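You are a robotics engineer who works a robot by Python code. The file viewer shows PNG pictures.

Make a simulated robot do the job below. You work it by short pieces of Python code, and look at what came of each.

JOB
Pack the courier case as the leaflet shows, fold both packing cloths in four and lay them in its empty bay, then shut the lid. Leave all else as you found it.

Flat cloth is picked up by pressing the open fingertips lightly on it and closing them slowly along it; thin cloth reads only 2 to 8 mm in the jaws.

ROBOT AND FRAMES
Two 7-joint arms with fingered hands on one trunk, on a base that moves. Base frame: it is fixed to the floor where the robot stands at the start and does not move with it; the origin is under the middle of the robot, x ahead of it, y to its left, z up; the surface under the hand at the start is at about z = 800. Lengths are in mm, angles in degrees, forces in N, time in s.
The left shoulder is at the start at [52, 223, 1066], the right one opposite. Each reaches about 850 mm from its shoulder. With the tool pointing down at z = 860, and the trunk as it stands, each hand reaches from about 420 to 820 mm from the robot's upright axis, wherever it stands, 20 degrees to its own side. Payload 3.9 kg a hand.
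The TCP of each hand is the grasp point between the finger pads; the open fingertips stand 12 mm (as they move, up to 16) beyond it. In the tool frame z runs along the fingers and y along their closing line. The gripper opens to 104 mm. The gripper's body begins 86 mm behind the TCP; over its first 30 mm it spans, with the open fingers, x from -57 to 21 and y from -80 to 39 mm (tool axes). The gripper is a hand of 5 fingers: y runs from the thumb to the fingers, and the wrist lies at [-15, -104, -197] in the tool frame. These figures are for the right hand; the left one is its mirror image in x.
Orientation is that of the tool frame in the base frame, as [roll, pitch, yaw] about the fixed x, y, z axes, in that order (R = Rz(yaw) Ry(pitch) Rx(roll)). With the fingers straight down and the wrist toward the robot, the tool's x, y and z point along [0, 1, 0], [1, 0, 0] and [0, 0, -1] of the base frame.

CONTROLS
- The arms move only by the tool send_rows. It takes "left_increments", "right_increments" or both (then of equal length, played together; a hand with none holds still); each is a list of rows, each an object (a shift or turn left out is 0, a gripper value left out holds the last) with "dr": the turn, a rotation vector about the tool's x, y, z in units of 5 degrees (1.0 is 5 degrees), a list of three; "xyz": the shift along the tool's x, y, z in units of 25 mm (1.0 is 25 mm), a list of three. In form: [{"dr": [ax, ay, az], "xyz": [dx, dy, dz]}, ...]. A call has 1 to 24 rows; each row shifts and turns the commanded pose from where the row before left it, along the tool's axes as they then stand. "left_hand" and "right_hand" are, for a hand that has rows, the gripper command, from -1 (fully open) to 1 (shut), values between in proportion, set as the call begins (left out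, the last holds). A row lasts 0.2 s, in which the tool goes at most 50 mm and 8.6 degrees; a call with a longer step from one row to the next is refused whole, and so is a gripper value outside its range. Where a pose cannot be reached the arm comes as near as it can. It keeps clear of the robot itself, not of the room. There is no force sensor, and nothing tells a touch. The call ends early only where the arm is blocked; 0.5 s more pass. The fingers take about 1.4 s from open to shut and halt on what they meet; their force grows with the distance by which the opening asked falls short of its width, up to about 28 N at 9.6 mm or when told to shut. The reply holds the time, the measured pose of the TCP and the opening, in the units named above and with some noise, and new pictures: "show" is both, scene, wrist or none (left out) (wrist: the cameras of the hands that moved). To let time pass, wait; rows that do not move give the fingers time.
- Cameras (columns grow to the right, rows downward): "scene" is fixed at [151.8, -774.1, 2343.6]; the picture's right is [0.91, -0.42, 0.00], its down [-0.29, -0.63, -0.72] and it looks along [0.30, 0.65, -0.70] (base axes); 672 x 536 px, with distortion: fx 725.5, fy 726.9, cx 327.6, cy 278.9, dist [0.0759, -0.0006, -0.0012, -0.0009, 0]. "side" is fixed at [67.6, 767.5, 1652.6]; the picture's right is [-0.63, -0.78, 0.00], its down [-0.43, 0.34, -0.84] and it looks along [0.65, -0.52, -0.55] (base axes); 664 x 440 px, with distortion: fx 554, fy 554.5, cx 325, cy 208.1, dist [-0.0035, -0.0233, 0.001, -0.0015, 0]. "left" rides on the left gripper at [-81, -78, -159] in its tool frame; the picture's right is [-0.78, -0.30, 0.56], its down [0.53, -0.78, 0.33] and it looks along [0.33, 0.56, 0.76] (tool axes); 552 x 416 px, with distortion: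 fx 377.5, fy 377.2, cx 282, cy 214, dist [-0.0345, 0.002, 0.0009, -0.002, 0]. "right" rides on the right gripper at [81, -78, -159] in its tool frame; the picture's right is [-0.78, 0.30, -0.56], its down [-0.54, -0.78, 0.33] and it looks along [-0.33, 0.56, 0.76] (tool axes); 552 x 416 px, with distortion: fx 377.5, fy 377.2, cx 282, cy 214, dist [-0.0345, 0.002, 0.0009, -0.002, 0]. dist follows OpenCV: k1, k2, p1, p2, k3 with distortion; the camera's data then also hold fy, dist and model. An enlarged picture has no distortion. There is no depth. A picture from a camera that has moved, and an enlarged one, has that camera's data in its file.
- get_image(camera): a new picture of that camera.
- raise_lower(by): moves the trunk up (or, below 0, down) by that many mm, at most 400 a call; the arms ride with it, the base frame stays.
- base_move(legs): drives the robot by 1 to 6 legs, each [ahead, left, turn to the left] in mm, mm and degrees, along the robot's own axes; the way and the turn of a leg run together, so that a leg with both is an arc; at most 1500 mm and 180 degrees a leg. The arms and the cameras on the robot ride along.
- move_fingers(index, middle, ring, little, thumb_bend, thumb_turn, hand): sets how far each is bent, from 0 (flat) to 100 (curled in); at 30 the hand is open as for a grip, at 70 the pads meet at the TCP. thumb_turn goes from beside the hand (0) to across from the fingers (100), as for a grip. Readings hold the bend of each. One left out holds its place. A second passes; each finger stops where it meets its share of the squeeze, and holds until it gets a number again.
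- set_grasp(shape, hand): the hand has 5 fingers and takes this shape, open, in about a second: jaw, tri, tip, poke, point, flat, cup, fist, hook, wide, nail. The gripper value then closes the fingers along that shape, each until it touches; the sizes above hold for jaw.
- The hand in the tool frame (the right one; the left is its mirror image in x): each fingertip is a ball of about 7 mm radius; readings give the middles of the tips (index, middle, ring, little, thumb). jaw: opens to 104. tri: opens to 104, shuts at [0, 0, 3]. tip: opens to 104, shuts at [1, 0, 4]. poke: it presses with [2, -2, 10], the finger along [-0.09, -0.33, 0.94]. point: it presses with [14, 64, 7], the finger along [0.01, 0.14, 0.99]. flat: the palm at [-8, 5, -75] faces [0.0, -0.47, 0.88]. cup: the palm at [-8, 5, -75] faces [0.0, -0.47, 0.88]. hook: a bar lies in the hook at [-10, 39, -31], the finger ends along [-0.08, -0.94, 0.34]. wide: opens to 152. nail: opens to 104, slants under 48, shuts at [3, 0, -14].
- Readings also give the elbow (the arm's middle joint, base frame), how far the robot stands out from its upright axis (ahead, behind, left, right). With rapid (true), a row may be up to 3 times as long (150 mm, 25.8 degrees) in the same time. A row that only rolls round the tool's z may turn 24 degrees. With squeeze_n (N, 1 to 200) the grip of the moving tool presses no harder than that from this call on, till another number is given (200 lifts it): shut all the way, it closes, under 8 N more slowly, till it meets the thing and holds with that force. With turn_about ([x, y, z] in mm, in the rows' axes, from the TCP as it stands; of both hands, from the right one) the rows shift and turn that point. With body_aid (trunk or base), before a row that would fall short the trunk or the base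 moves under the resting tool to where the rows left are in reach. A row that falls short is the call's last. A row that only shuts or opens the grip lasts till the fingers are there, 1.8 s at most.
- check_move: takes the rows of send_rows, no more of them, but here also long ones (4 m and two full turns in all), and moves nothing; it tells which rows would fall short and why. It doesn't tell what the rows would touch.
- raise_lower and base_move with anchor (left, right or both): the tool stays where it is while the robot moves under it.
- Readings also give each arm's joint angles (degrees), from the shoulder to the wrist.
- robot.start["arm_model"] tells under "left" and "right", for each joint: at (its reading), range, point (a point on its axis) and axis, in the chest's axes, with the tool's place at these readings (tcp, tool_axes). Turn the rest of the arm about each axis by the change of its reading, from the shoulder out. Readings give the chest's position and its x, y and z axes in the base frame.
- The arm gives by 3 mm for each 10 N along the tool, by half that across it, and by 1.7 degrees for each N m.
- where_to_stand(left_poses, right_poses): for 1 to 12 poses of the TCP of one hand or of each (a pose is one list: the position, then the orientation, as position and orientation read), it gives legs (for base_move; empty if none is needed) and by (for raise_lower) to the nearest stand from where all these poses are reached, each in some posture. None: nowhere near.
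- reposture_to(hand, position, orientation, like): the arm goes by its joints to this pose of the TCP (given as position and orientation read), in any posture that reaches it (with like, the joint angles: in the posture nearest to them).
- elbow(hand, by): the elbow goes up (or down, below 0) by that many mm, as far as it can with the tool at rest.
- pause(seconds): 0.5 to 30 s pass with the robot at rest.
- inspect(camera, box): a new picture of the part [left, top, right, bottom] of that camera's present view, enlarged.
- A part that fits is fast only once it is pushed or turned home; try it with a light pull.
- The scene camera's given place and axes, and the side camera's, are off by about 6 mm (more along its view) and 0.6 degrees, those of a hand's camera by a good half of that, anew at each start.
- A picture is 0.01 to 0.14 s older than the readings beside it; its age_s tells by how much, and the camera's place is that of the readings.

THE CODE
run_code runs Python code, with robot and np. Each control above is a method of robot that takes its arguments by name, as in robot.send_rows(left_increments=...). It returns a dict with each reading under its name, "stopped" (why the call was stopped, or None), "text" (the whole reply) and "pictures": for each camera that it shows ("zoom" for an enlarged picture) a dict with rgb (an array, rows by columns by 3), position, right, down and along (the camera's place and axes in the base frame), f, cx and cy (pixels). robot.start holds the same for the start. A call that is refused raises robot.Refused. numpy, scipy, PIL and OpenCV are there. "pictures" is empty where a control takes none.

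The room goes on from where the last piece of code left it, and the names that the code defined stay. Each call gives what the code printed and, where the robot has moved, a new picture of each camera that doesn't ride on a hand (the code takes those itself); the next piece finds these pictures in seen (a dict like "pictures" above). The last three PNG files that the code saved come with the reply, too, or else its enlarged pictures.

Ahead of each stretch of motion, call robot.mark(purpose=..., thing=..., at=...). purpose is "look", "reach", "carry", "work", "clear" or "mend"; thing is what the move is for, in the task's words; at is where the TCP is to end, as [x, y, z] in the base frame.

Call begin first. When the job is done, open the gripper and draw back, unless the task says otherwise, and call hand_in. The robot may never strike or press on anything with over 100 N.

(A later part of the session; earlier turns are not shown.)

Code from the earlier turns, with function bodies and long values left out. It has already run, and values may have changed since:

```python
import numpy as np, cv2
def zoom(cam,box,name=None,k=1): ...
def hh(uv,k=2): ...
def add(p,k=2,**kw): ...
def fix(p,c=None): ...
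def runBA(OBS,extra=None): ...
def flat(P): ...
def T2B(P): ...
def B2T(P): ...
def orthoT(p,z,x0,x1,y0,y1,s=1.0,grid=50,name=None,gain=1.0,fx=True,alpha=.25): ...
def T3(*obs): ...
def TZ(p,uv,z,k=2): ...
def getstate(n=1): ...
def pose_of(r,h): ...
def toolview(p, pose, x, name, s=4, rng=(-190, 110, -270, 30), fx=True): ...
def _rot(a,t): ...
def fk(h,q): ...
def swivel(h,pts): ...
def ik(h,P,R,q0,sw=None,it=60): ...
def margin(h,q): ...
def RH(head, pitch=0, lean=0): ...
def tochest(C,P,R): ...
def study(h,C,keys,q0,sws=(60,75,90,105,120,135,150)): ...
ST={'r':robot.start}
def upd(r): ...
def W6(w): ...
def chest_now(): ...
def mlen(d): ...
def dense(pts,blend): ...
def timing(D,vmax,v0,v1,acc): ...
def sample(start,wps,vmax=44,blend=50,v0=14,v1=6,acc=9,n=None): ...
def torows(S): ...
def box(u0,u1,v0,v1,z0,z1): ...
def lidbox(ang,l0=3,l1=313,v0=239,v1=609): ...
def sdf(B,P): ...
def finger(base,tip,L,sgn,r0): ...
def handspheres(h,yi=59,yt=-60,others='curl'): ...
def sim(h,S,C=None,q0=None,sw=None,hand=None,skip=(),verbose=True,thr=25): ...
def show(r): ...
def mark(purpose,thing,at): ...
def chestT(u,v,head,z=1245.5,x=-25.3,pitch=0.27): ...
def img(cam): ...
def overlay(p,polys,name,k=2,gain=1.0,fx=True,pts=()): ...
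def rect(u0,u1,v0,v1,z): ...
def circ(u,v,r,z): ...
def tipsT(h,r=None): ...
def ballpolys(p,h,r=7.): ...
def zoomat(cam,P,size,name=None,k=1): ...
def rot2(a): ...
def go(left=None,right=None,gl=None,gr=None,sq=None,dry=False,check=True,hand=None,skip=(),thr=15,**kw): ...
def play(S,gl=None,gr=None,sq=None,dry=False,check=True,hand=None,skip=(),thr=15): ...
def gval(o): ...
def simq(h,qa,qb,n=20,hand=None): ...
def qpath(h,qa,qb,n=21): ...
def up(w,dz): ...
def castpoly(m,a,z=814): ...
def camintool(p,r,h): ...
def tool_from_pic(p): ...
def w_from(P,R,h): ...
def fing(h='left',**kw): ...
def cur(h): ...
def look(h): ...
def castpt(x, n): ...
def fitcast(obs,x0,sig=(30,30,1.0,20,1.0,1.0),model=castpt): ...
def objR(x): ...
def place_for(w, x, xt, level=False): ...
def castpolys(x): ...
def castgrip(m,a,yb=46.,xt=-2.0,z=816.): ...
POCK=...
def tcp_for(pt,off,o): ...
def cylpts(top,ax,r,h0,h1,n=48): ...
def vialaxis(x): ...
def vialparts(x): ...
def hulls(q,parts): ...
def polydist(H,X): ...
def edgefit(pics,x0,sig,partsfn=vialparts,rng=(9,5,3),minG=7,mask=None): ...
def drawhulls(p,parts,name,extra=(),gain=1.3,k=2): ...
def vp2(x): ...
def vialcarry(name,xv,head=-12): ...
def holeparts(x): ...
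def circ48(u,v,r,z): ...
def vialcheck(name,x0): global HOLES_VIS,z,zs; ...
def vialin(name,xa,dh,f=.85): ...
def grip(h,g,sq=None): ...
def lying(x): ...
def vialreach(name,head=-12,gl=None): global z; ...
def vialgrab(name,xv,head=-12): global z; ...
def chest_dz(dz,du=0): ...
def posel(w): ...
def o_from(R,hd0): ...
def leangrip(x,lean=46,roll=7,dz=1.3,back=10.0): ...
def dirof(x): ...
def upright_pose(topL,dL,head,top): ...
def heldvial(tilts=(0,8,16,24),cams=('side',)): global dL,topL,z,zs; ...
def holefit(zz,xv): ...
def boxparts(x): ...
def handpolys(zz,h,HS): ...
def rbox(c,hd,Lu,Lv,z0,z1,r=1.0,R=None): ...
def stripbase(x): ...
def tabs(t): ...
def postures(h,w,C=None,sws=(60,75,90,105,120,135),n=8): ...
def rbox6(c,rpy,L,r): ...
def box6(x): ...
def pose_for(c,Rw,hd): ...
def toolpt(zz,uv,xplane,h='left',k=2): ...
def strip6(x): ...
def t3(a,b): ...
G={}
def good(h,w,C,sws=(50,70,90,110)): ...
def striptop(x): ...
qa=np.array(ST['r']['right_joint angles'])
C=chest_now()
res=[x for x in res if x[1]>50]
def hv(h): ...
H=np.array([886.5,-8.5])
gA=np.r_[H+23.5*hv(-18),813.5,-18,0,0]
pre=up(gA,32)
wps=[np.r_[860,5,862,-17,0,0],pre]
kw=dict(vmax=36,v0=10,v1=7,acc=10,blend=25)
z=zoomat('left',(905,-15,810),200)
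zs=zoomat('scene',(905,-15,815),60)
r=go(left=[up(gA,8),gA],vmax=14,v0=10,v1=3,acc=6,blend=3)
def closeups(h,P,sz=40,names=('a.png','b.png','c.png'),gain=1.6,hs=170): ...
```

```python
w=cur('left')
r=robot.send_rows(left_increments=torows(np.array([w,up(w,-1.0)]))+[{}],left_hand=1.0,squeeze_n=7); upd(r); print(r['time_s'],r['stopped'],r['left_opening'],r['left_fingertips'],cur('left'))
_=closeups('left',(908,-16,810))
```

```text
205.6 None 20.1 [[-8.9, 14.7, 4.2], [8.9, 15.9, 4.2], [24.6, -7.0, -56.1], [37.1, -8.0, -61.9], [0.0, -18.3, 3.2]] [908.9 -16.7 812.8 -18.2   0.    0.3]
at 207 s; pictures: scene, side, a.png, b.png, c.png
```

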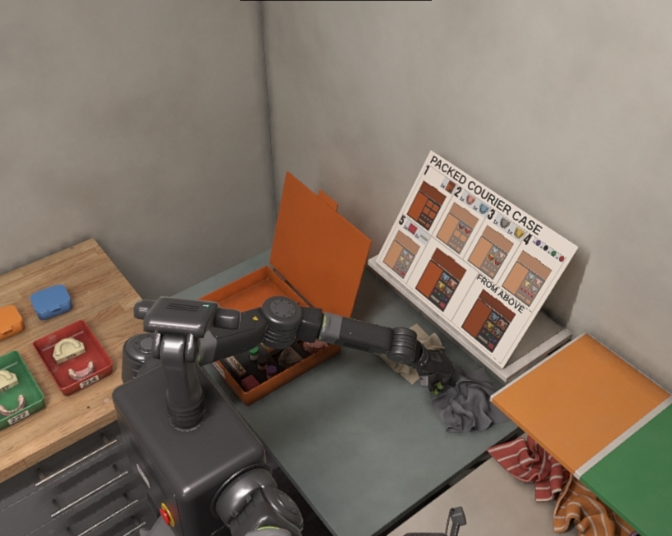

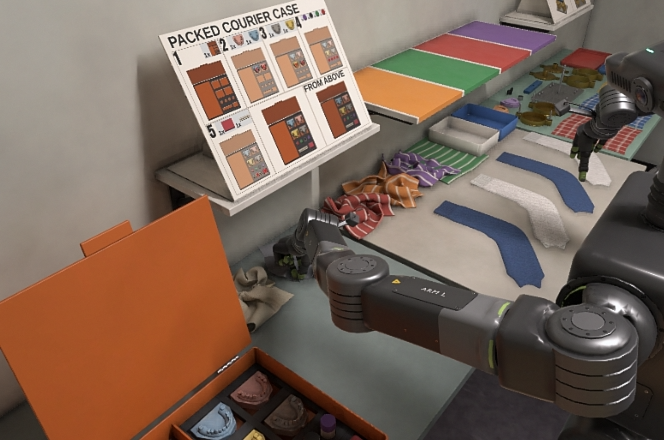

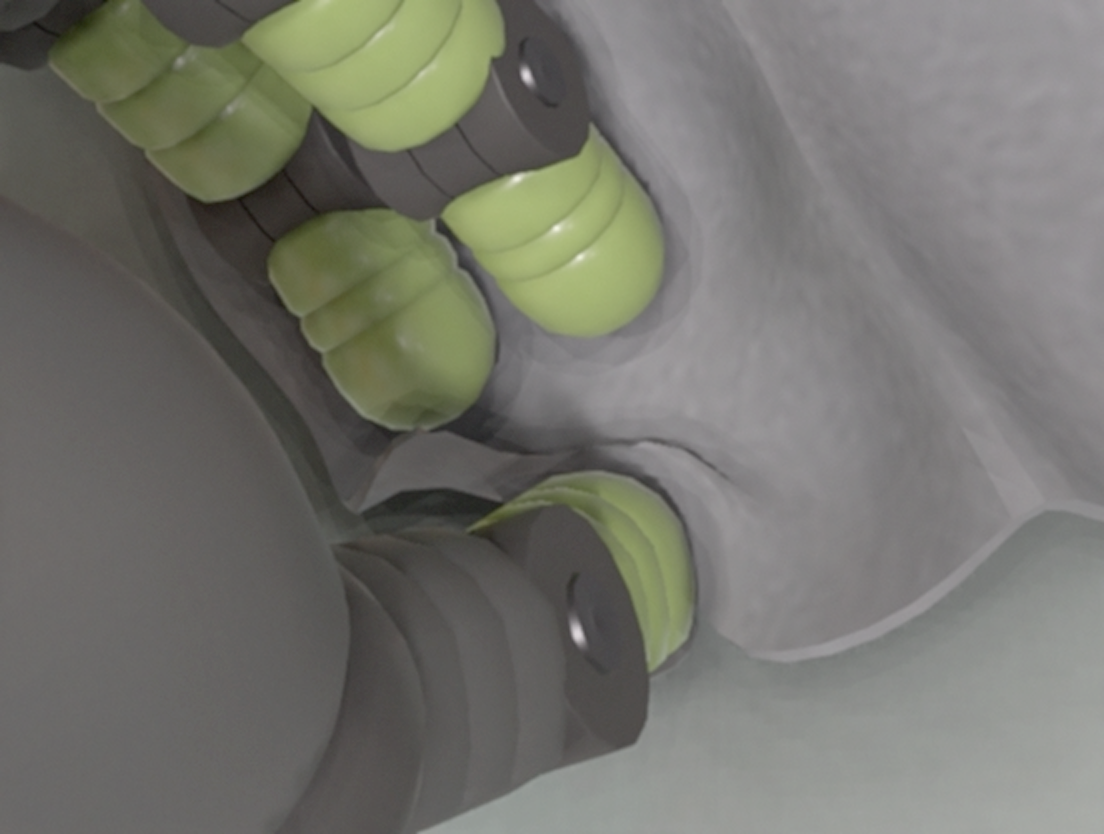

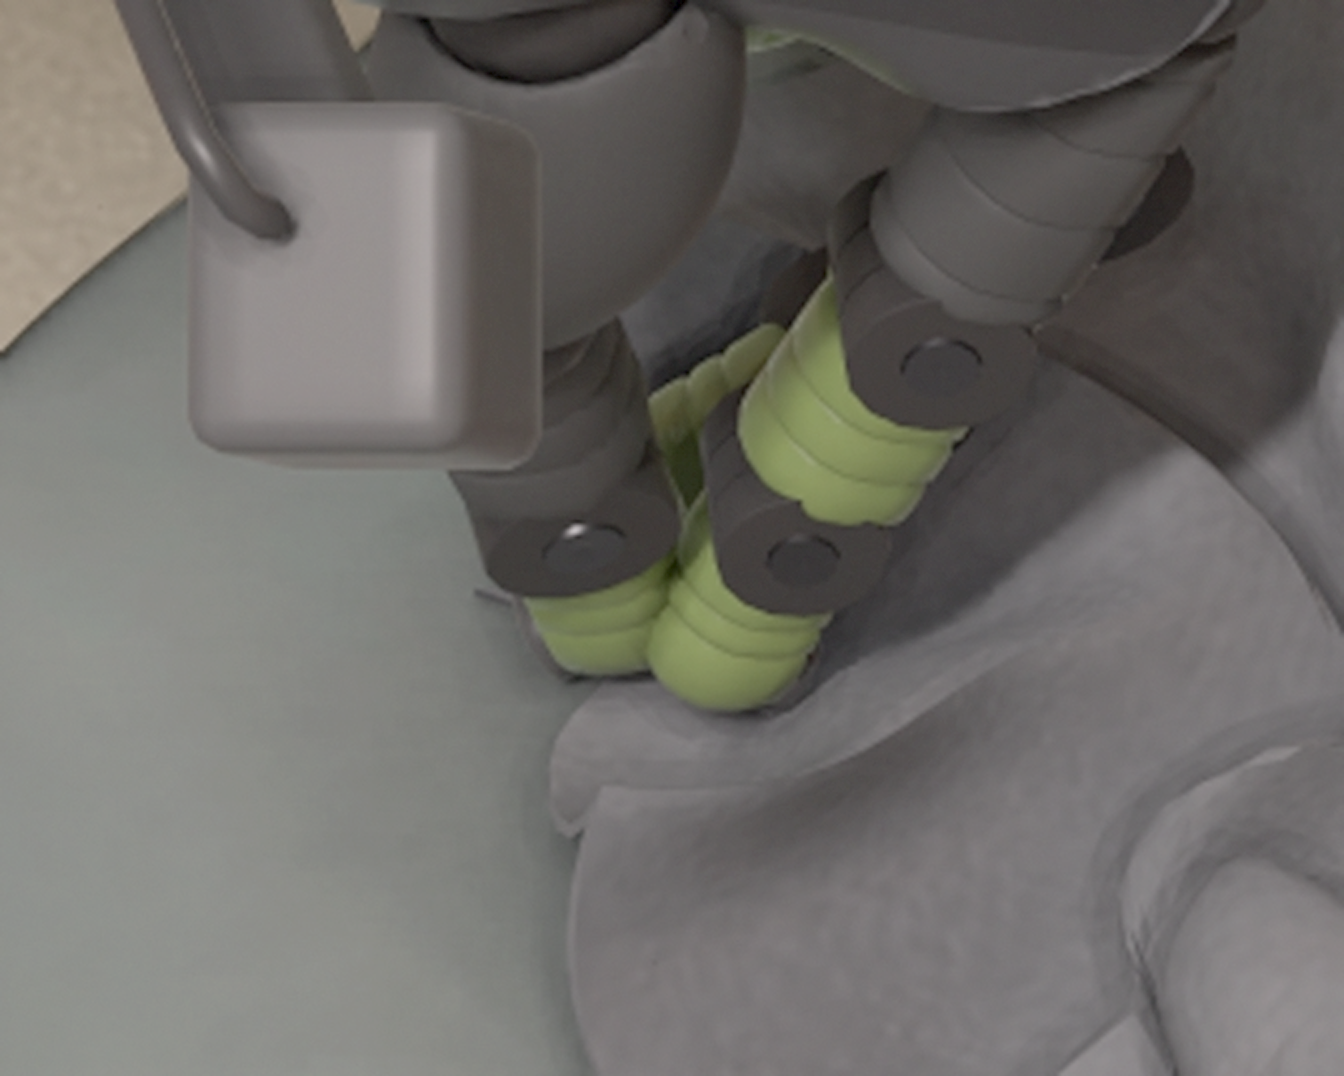

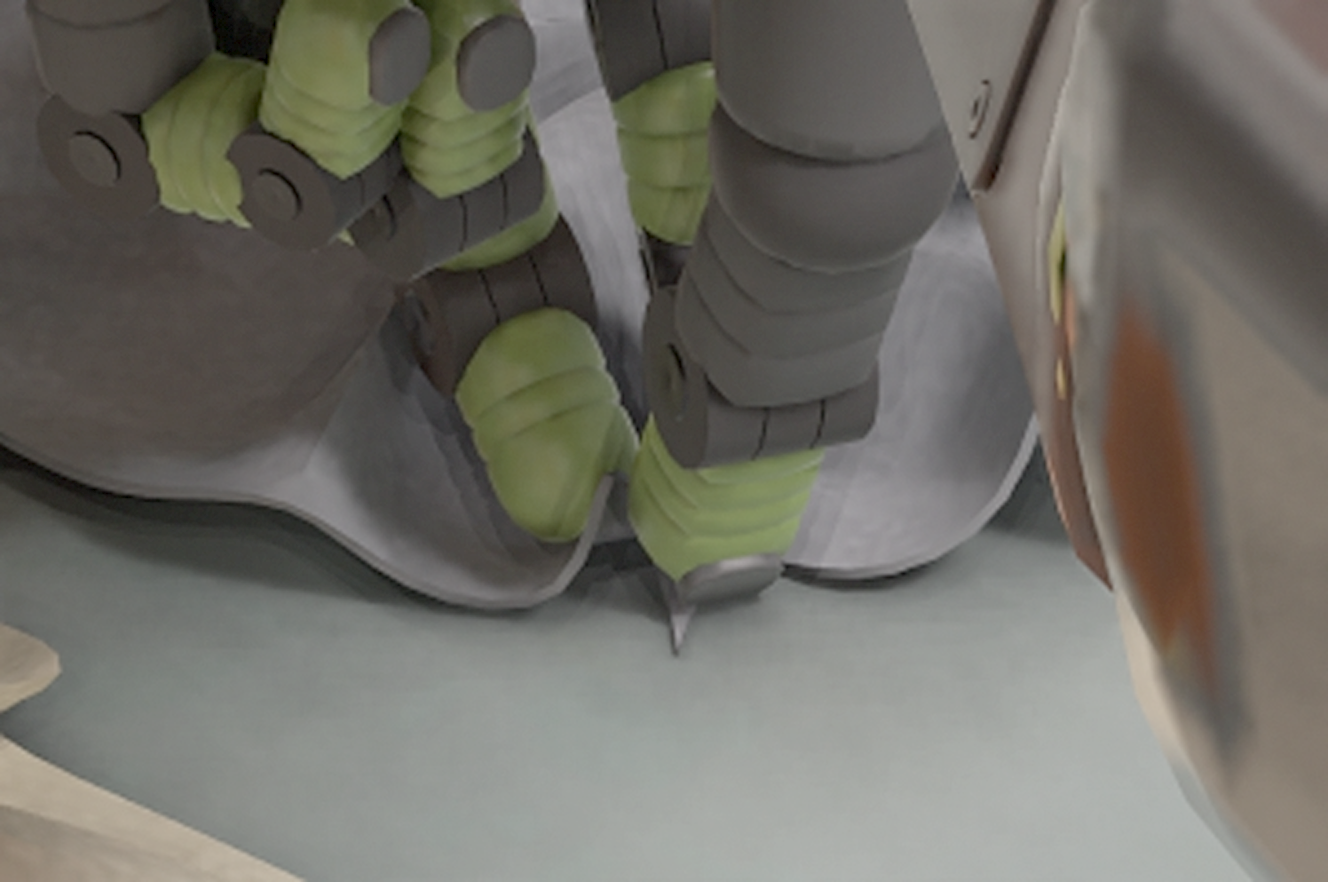

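```python
z=zoomat('left',(908,-16,810),120); drawhulls(z,[],'a.png',gain=1.6)
r=grip('left',1,20); print(r['left_fingertips'])
mark('work','grey cloth',[740,70,830])
w=cur('left'); r=go(left=[w+[-8,2,16,0,0,0]],vmax=6,v0=4,v1=6); print(r['left_fingertips'],r['left_opening'])
_=closeups('left',(900,-14,818),names=('b.png','b2.png','c.png'))
```

```text
t 207.9 None open 0.0 [-7.6 -2.   2.2] [-0.1 -6.9  3.1]
[[-7.6, -2.0, 2.2], [7.7, 3.4, 4.4], [25.4, -5.8, -63.9], [35.9, -6.7, -69.8], [-0.1, -6.9, 3.1]]
t=209.2 rows=4 stopped=None
 left: [902.3 -13.8 826.  -18.2   0.    0.3] err [ 1.4  0.4 -3.   0.   0.   0. ] open 0.0 q [ 80   5 -96  49  62 -45  38] sw 93 elbow [ 585.5  226.7 1099.8]
[[-9.9, -3.2, 2.4], [9.8, 1.9, 4.0], [25.0, -4.1, -66.0], [36.9, -5.4, -71.4], [0.2, -3.5, 3.2]] 0.0
at 210 s; pictures: scene, side, b.png, b2.png, c.png
```

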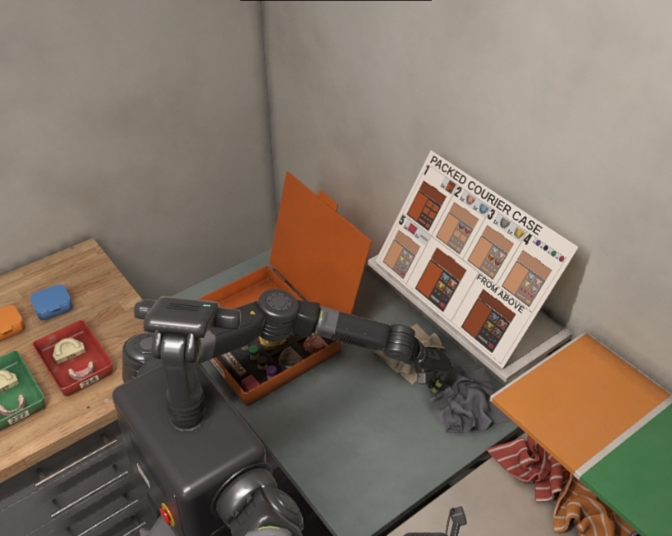

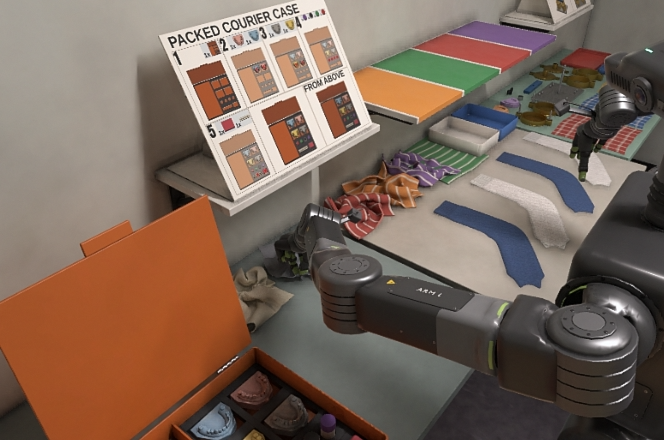

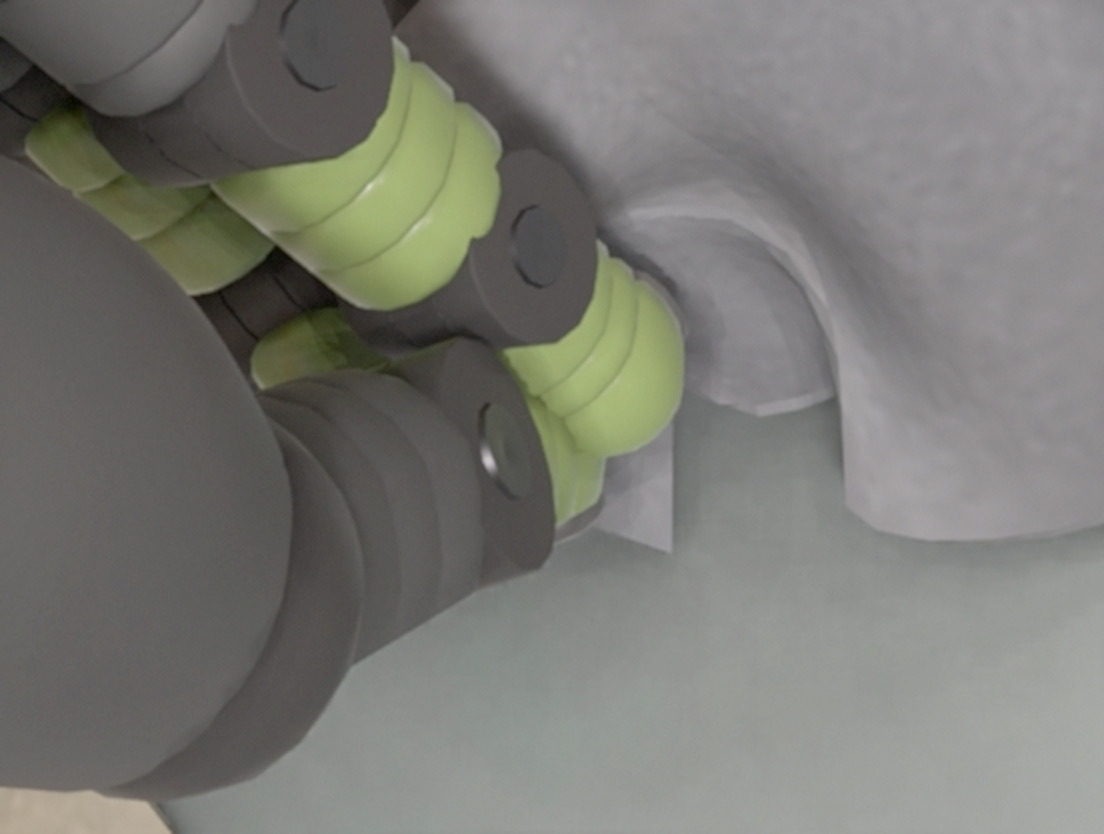

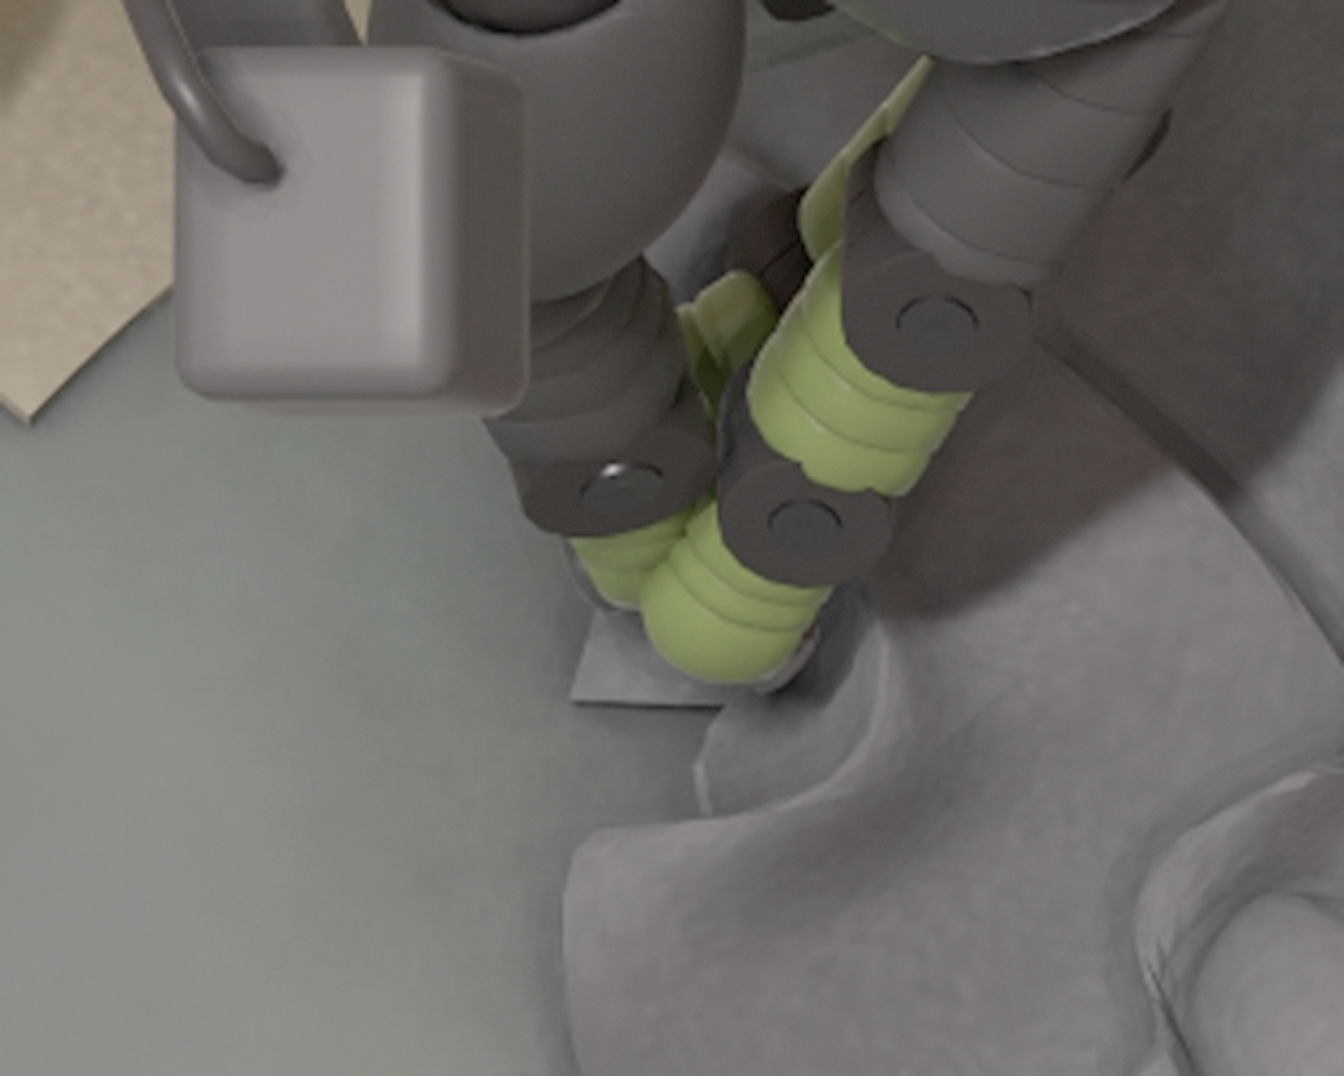

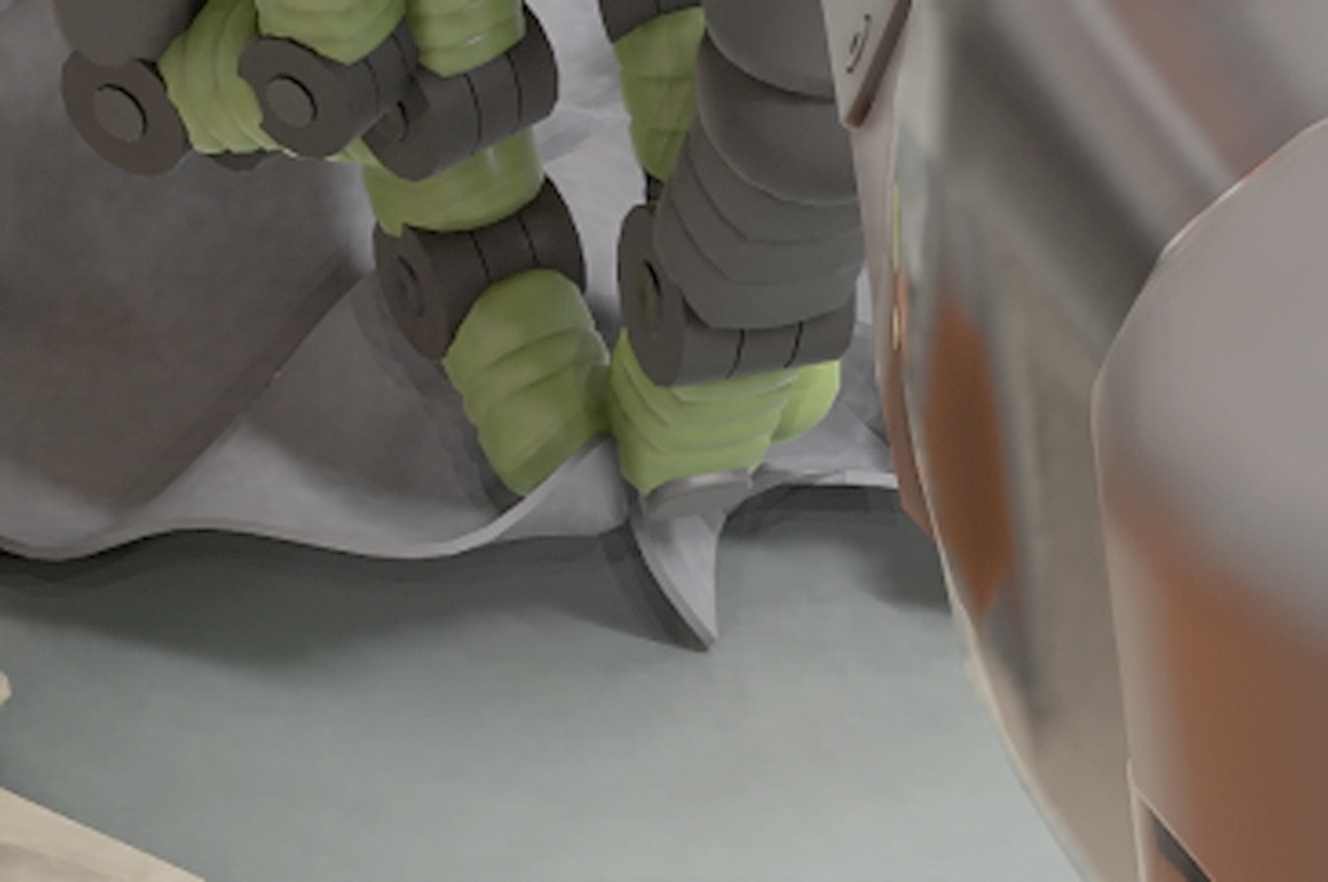

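```python
w=cur('left'); r=go(left=[w+[-22,6,12,0,0,0]],vmax=9,v0=6,v1=7); print(r['left_fingertips'],r['left_opening'])
_=closeups('left',(890,-10,820),sz=50)
```

```text
t=211.1 rows=3 stopped=None
 left: [879.3  -8.8 839.1 -18.2   0.    0.4] err [-1.1 -1.   1.1  0.   0.   0.1] open 0.0 q [ 82  10 -98  61  59 -47  46] sw 95 elbow [ 586.6  254.2 1109.5]
[[-9.9, -3.2, 2.4], [9.8, 1.9, 4.0], [25.0, -4.1, -66.0], [36.9, -5.4, -71.4], [-0.3, -4.2, 1.7]] 0.0
at 211 s; pictures: scene, side, a.png, b.png, c.png
```

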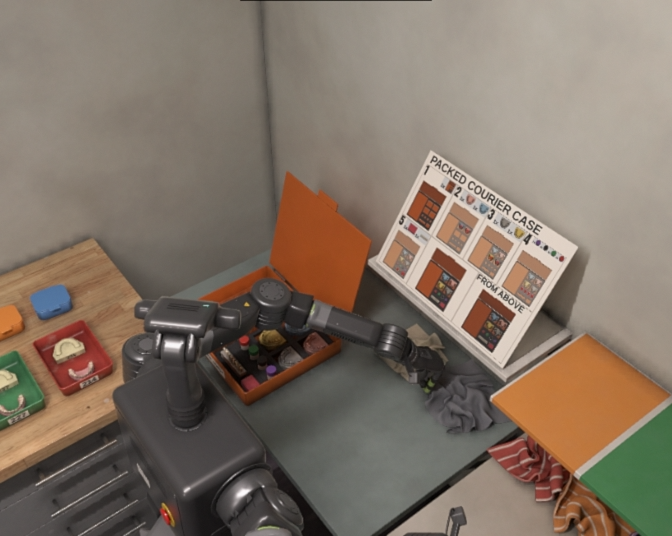

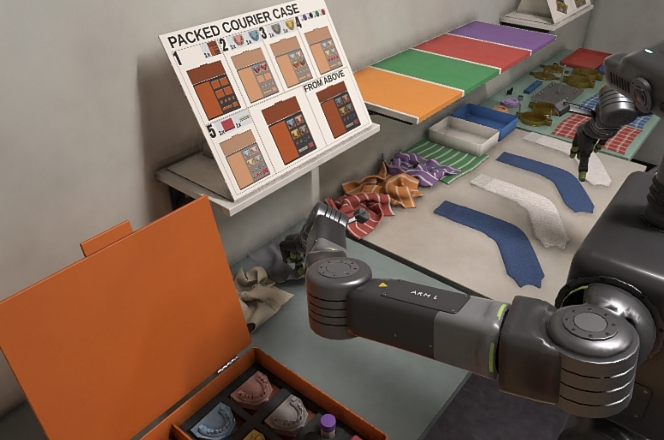

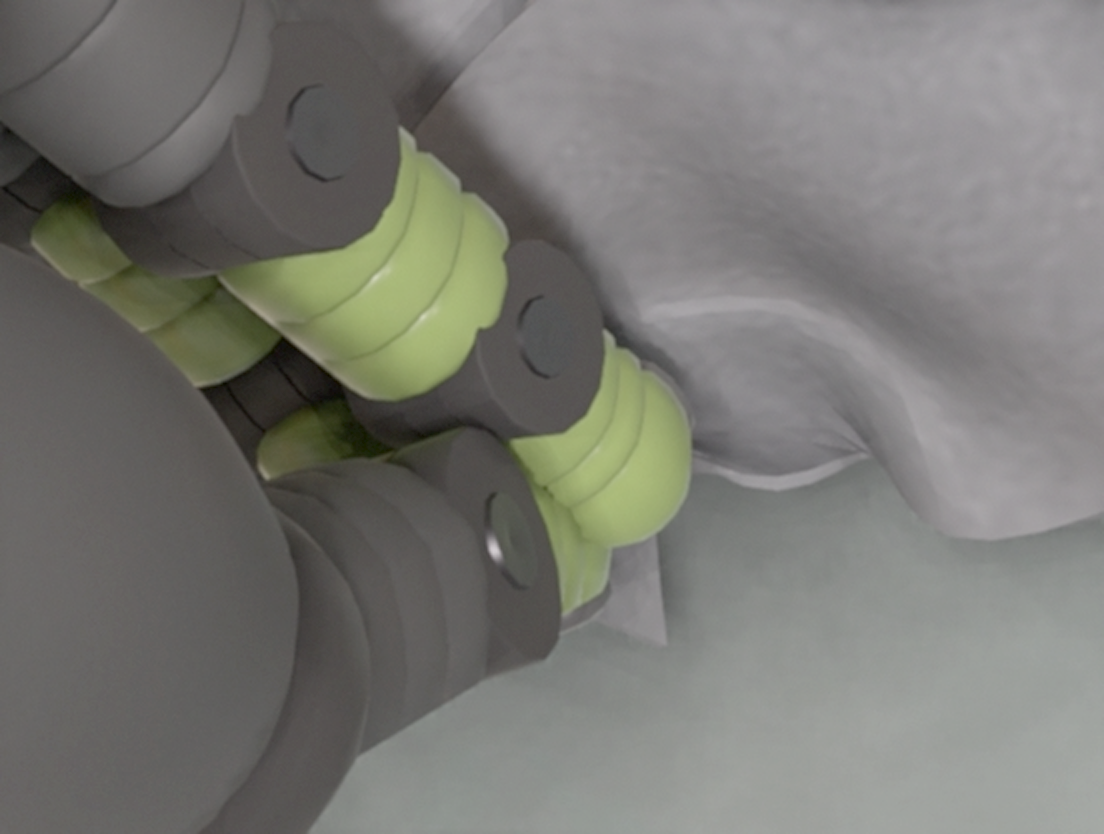

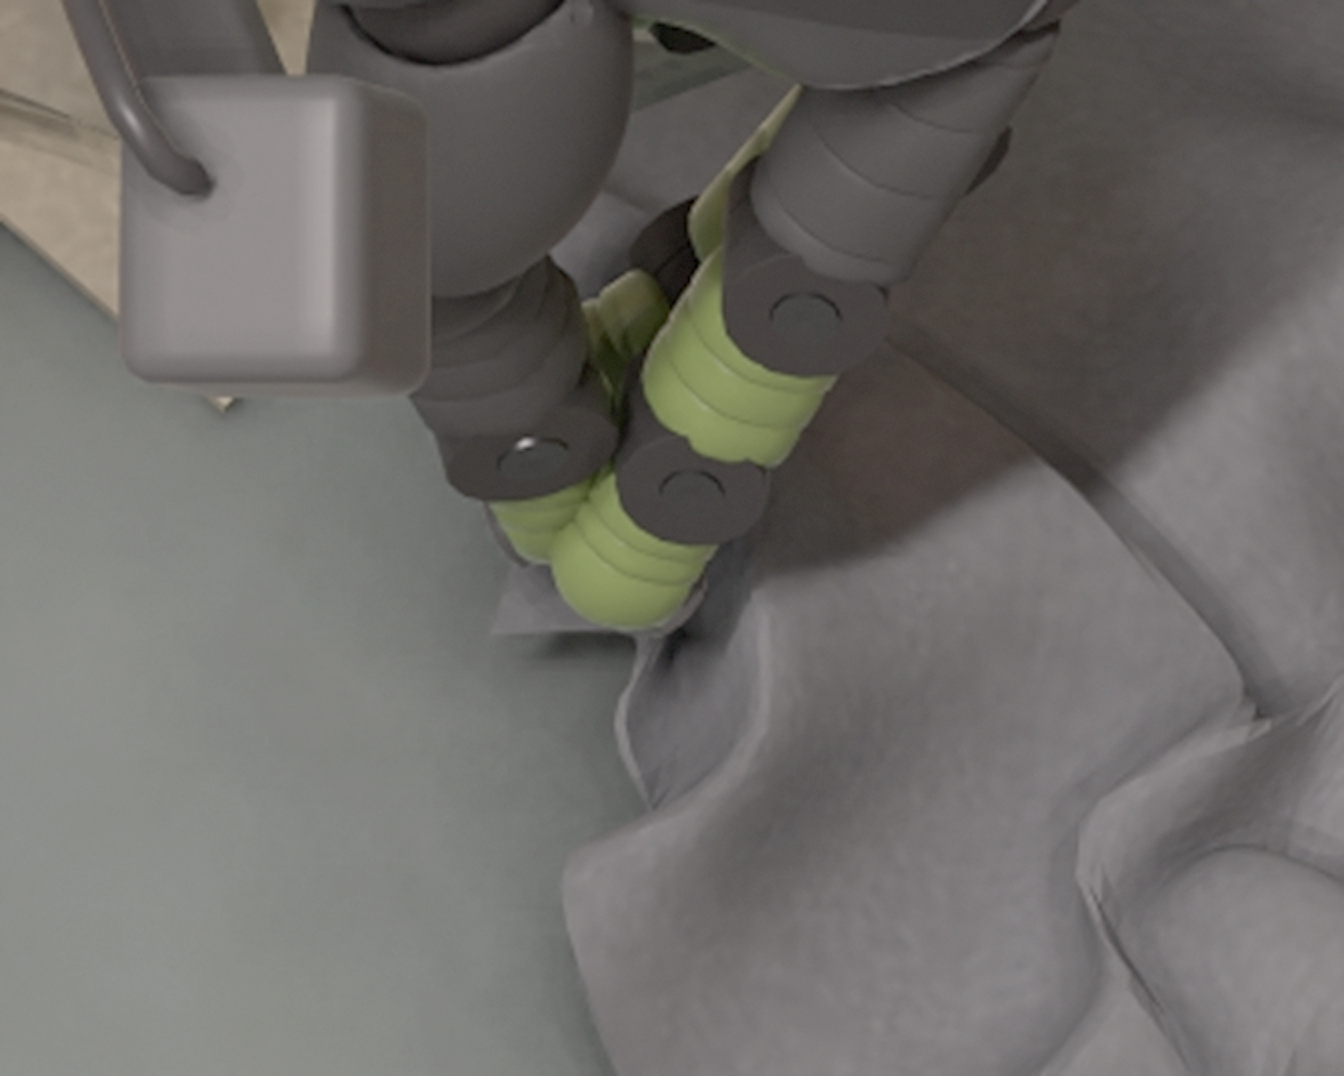

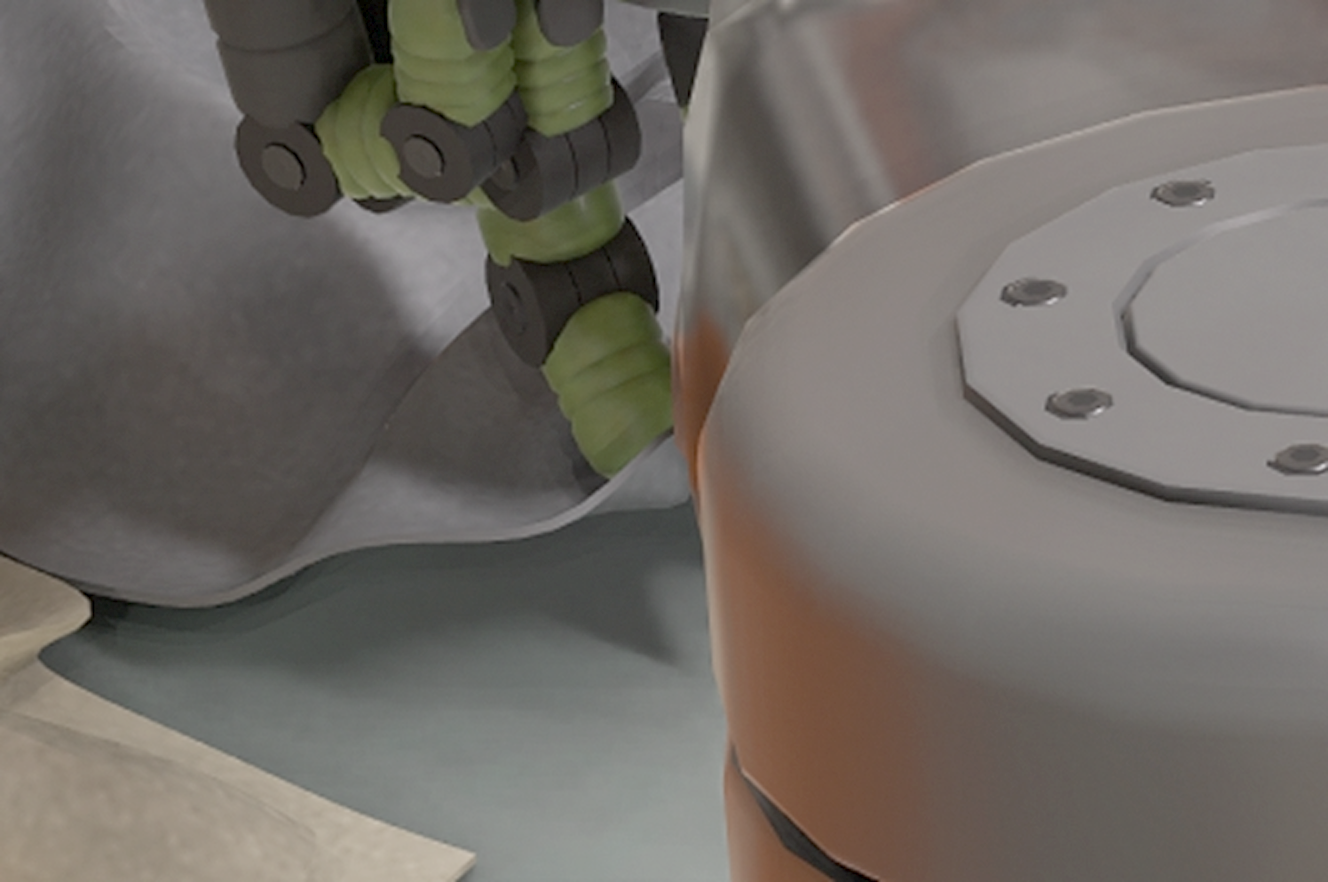

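```python
wps=[np.r_[810,12,842,-22,0,0],np.r_[748,66,840,-30,0,0]]; kw=dict(vmax=22,v0=7,v1=7,acc=6,blend=40)
sim('left',sample(cur('left'),wps,**kw),hand=handspheres('left',5,-5,'tri'),thr=40,skip=('table','greycloth','beigecloth'))
r=go(left=wps,**kw)
cg1=zoomat('scene',(860,-45,810),150,name='a.png',k=2); cg2=zoomat('side',(860,-45,810),170,name='b.png',k=2)
p=look('left'); drawhulls(p,[],'c.png',gain=1.4)
```

```text
left n=9 margin(33, 'j2', 0) fails[] q_end [  81   37 -100  101   49  -48   51] {}
t=213.8 rows=9 stopped=None
 left: [747.5  65.6 839.7 -29.9  -0.2   0. ] err [-0.5 -0.4 -0.3  0.1 -0.2  0. ] open 0.0 q [  82   36 -102  101   49  -48   53] sw 96 elbow [ 537.3  392.5 1124. ]
at 214 s; pictures: scene, side, a.png, b.png, c.png
```

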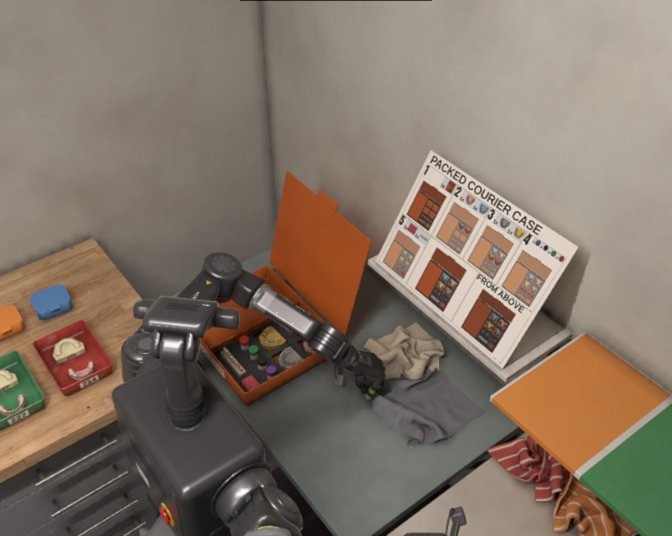

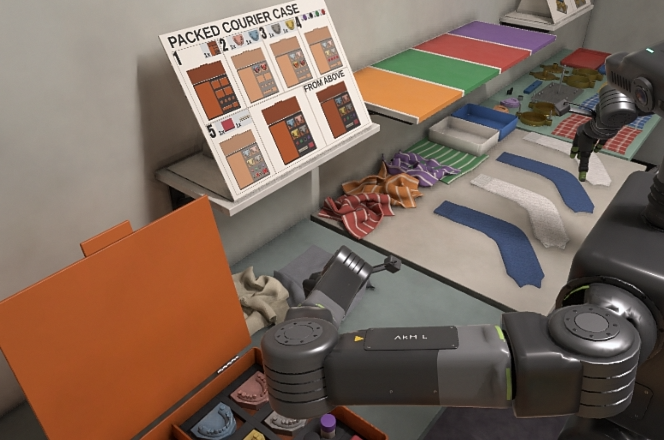

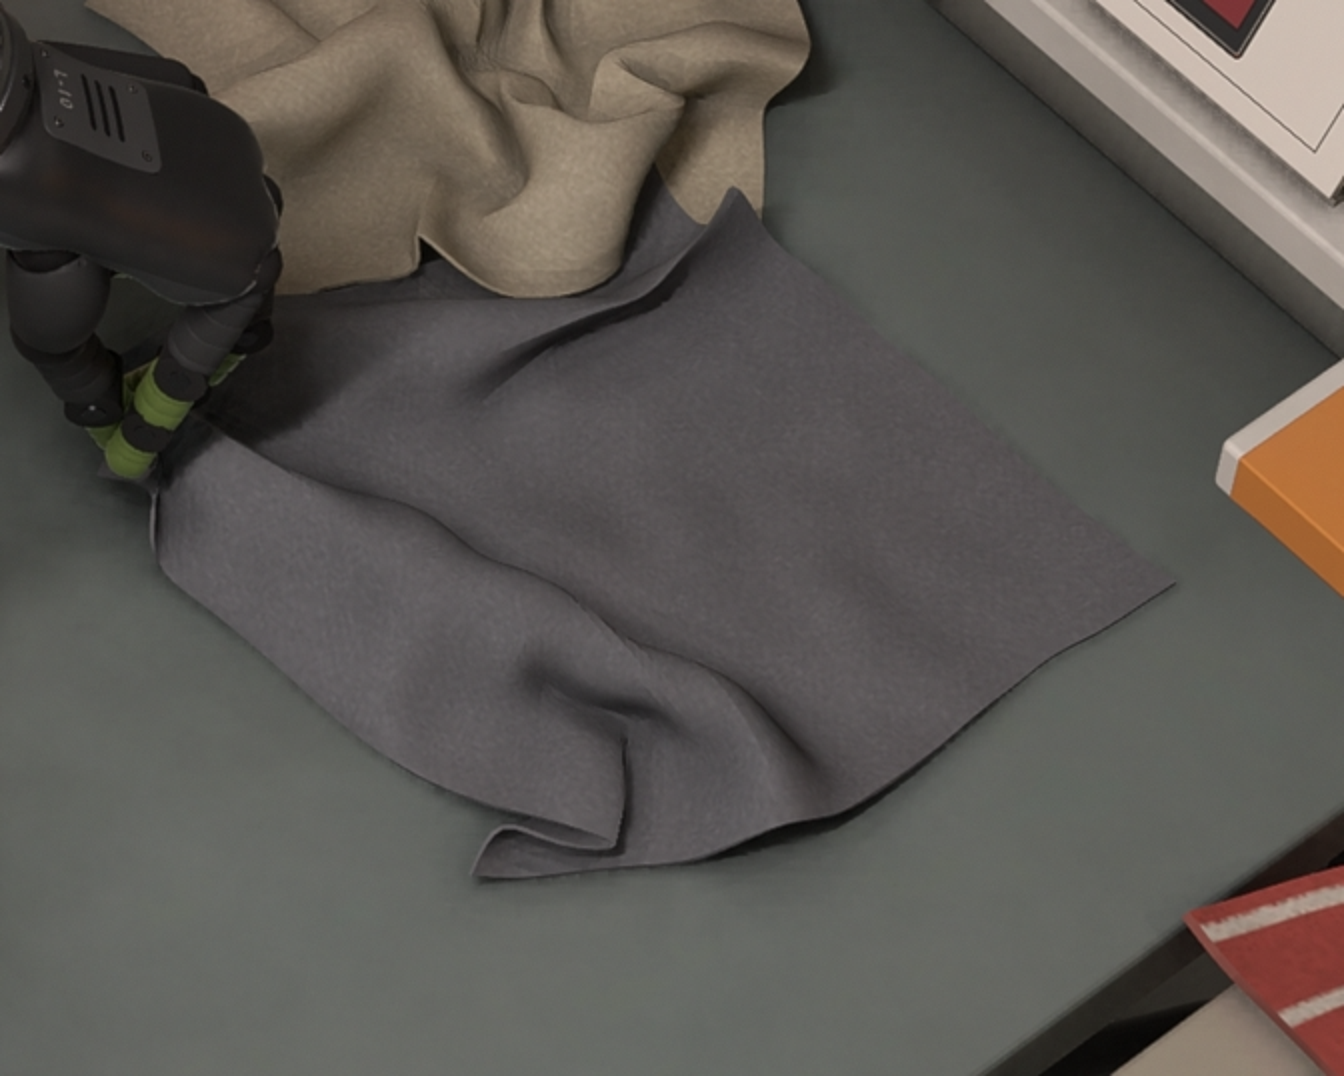

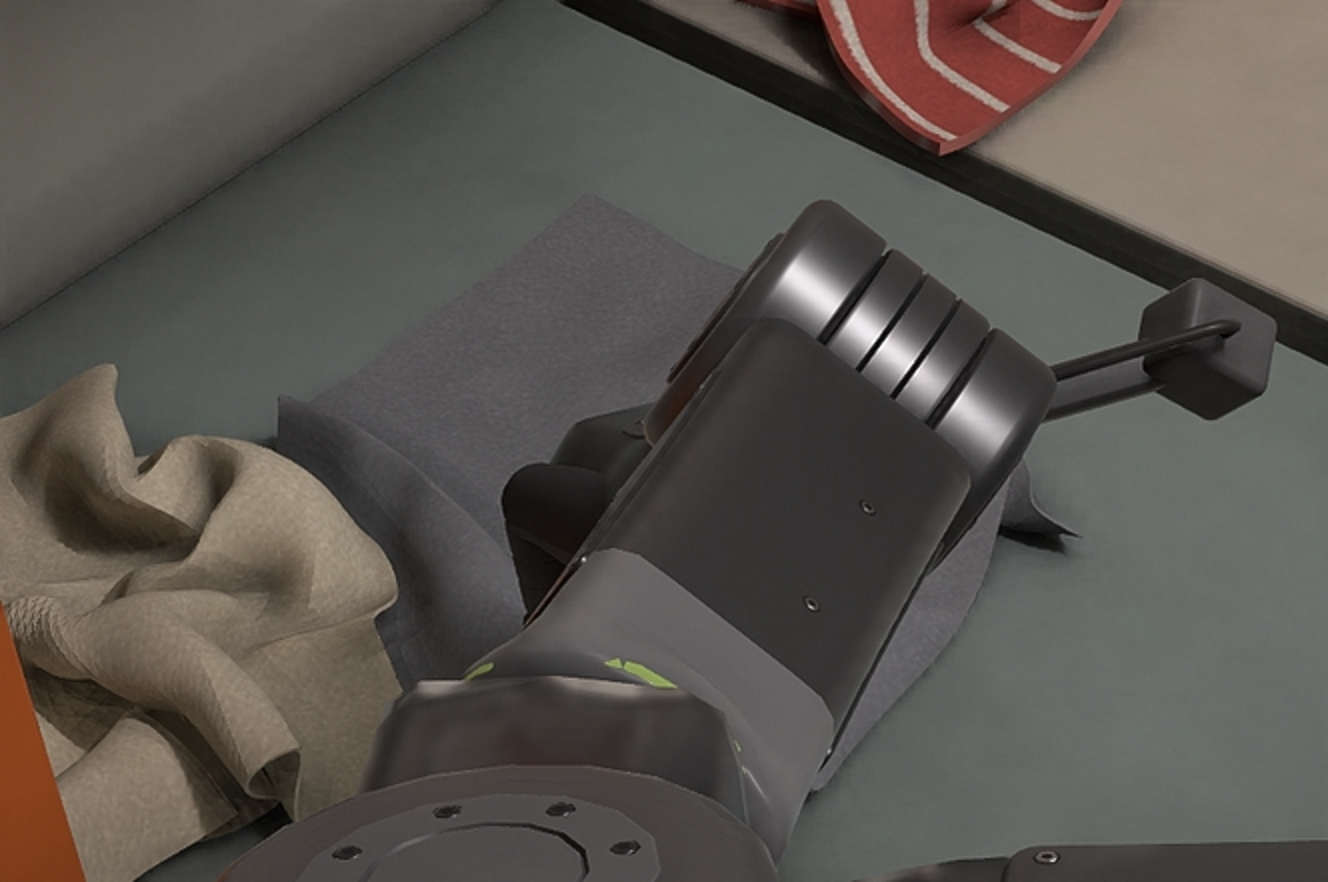

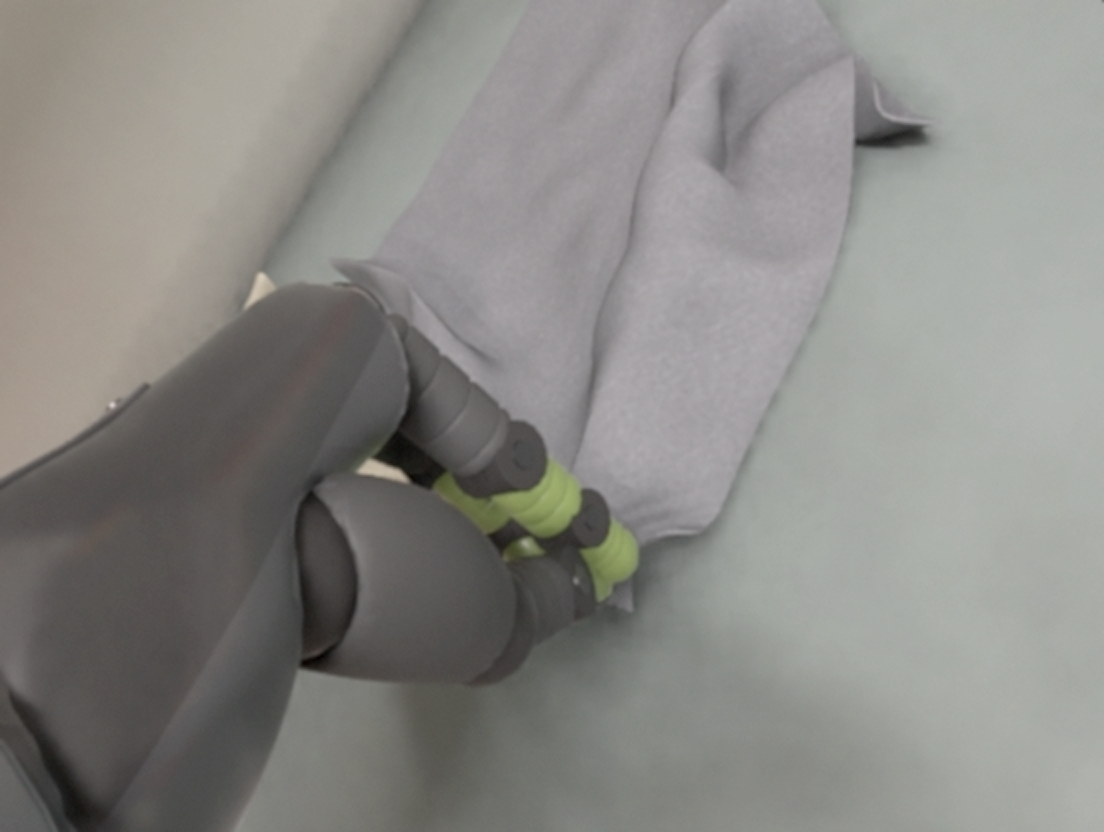

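```python
B0=T3((cg1,(473,876),2),(cg2,(1081,537),2),(p,(932,123),2)); print(B0)
print('FR',T3((cg1,(1175,582),2),(cg2,(588,193),2)))
zb1=zoomat('scene',B0[0]+[20,-8,5],40); zb2=zoomat('left',B0[0]+[20,-8,5],110); zb3=zoomat('side',B0[0]+[20,-8,5],45)
drawhulls(zb1,[],'a.png',gain=1.7); drawhulls(zb2,[],'b.png',gain=1.3); 
orthoT(zb1,803,780,890,-150,-40,s=8,grid=10,name='c.png',gain=1.7)
```

```text
(array([741.8, -92.3, 808.1]), [[1.4, -1.5], [-1.0, -0.9], [3.2, 1.3]])
FR (array([ 968.6, -136.2,  800.9]), [[-0.3, 0.4], [-0.3, -0.3]])
at 214 s; pictures: a.png, b.png, c.png
```

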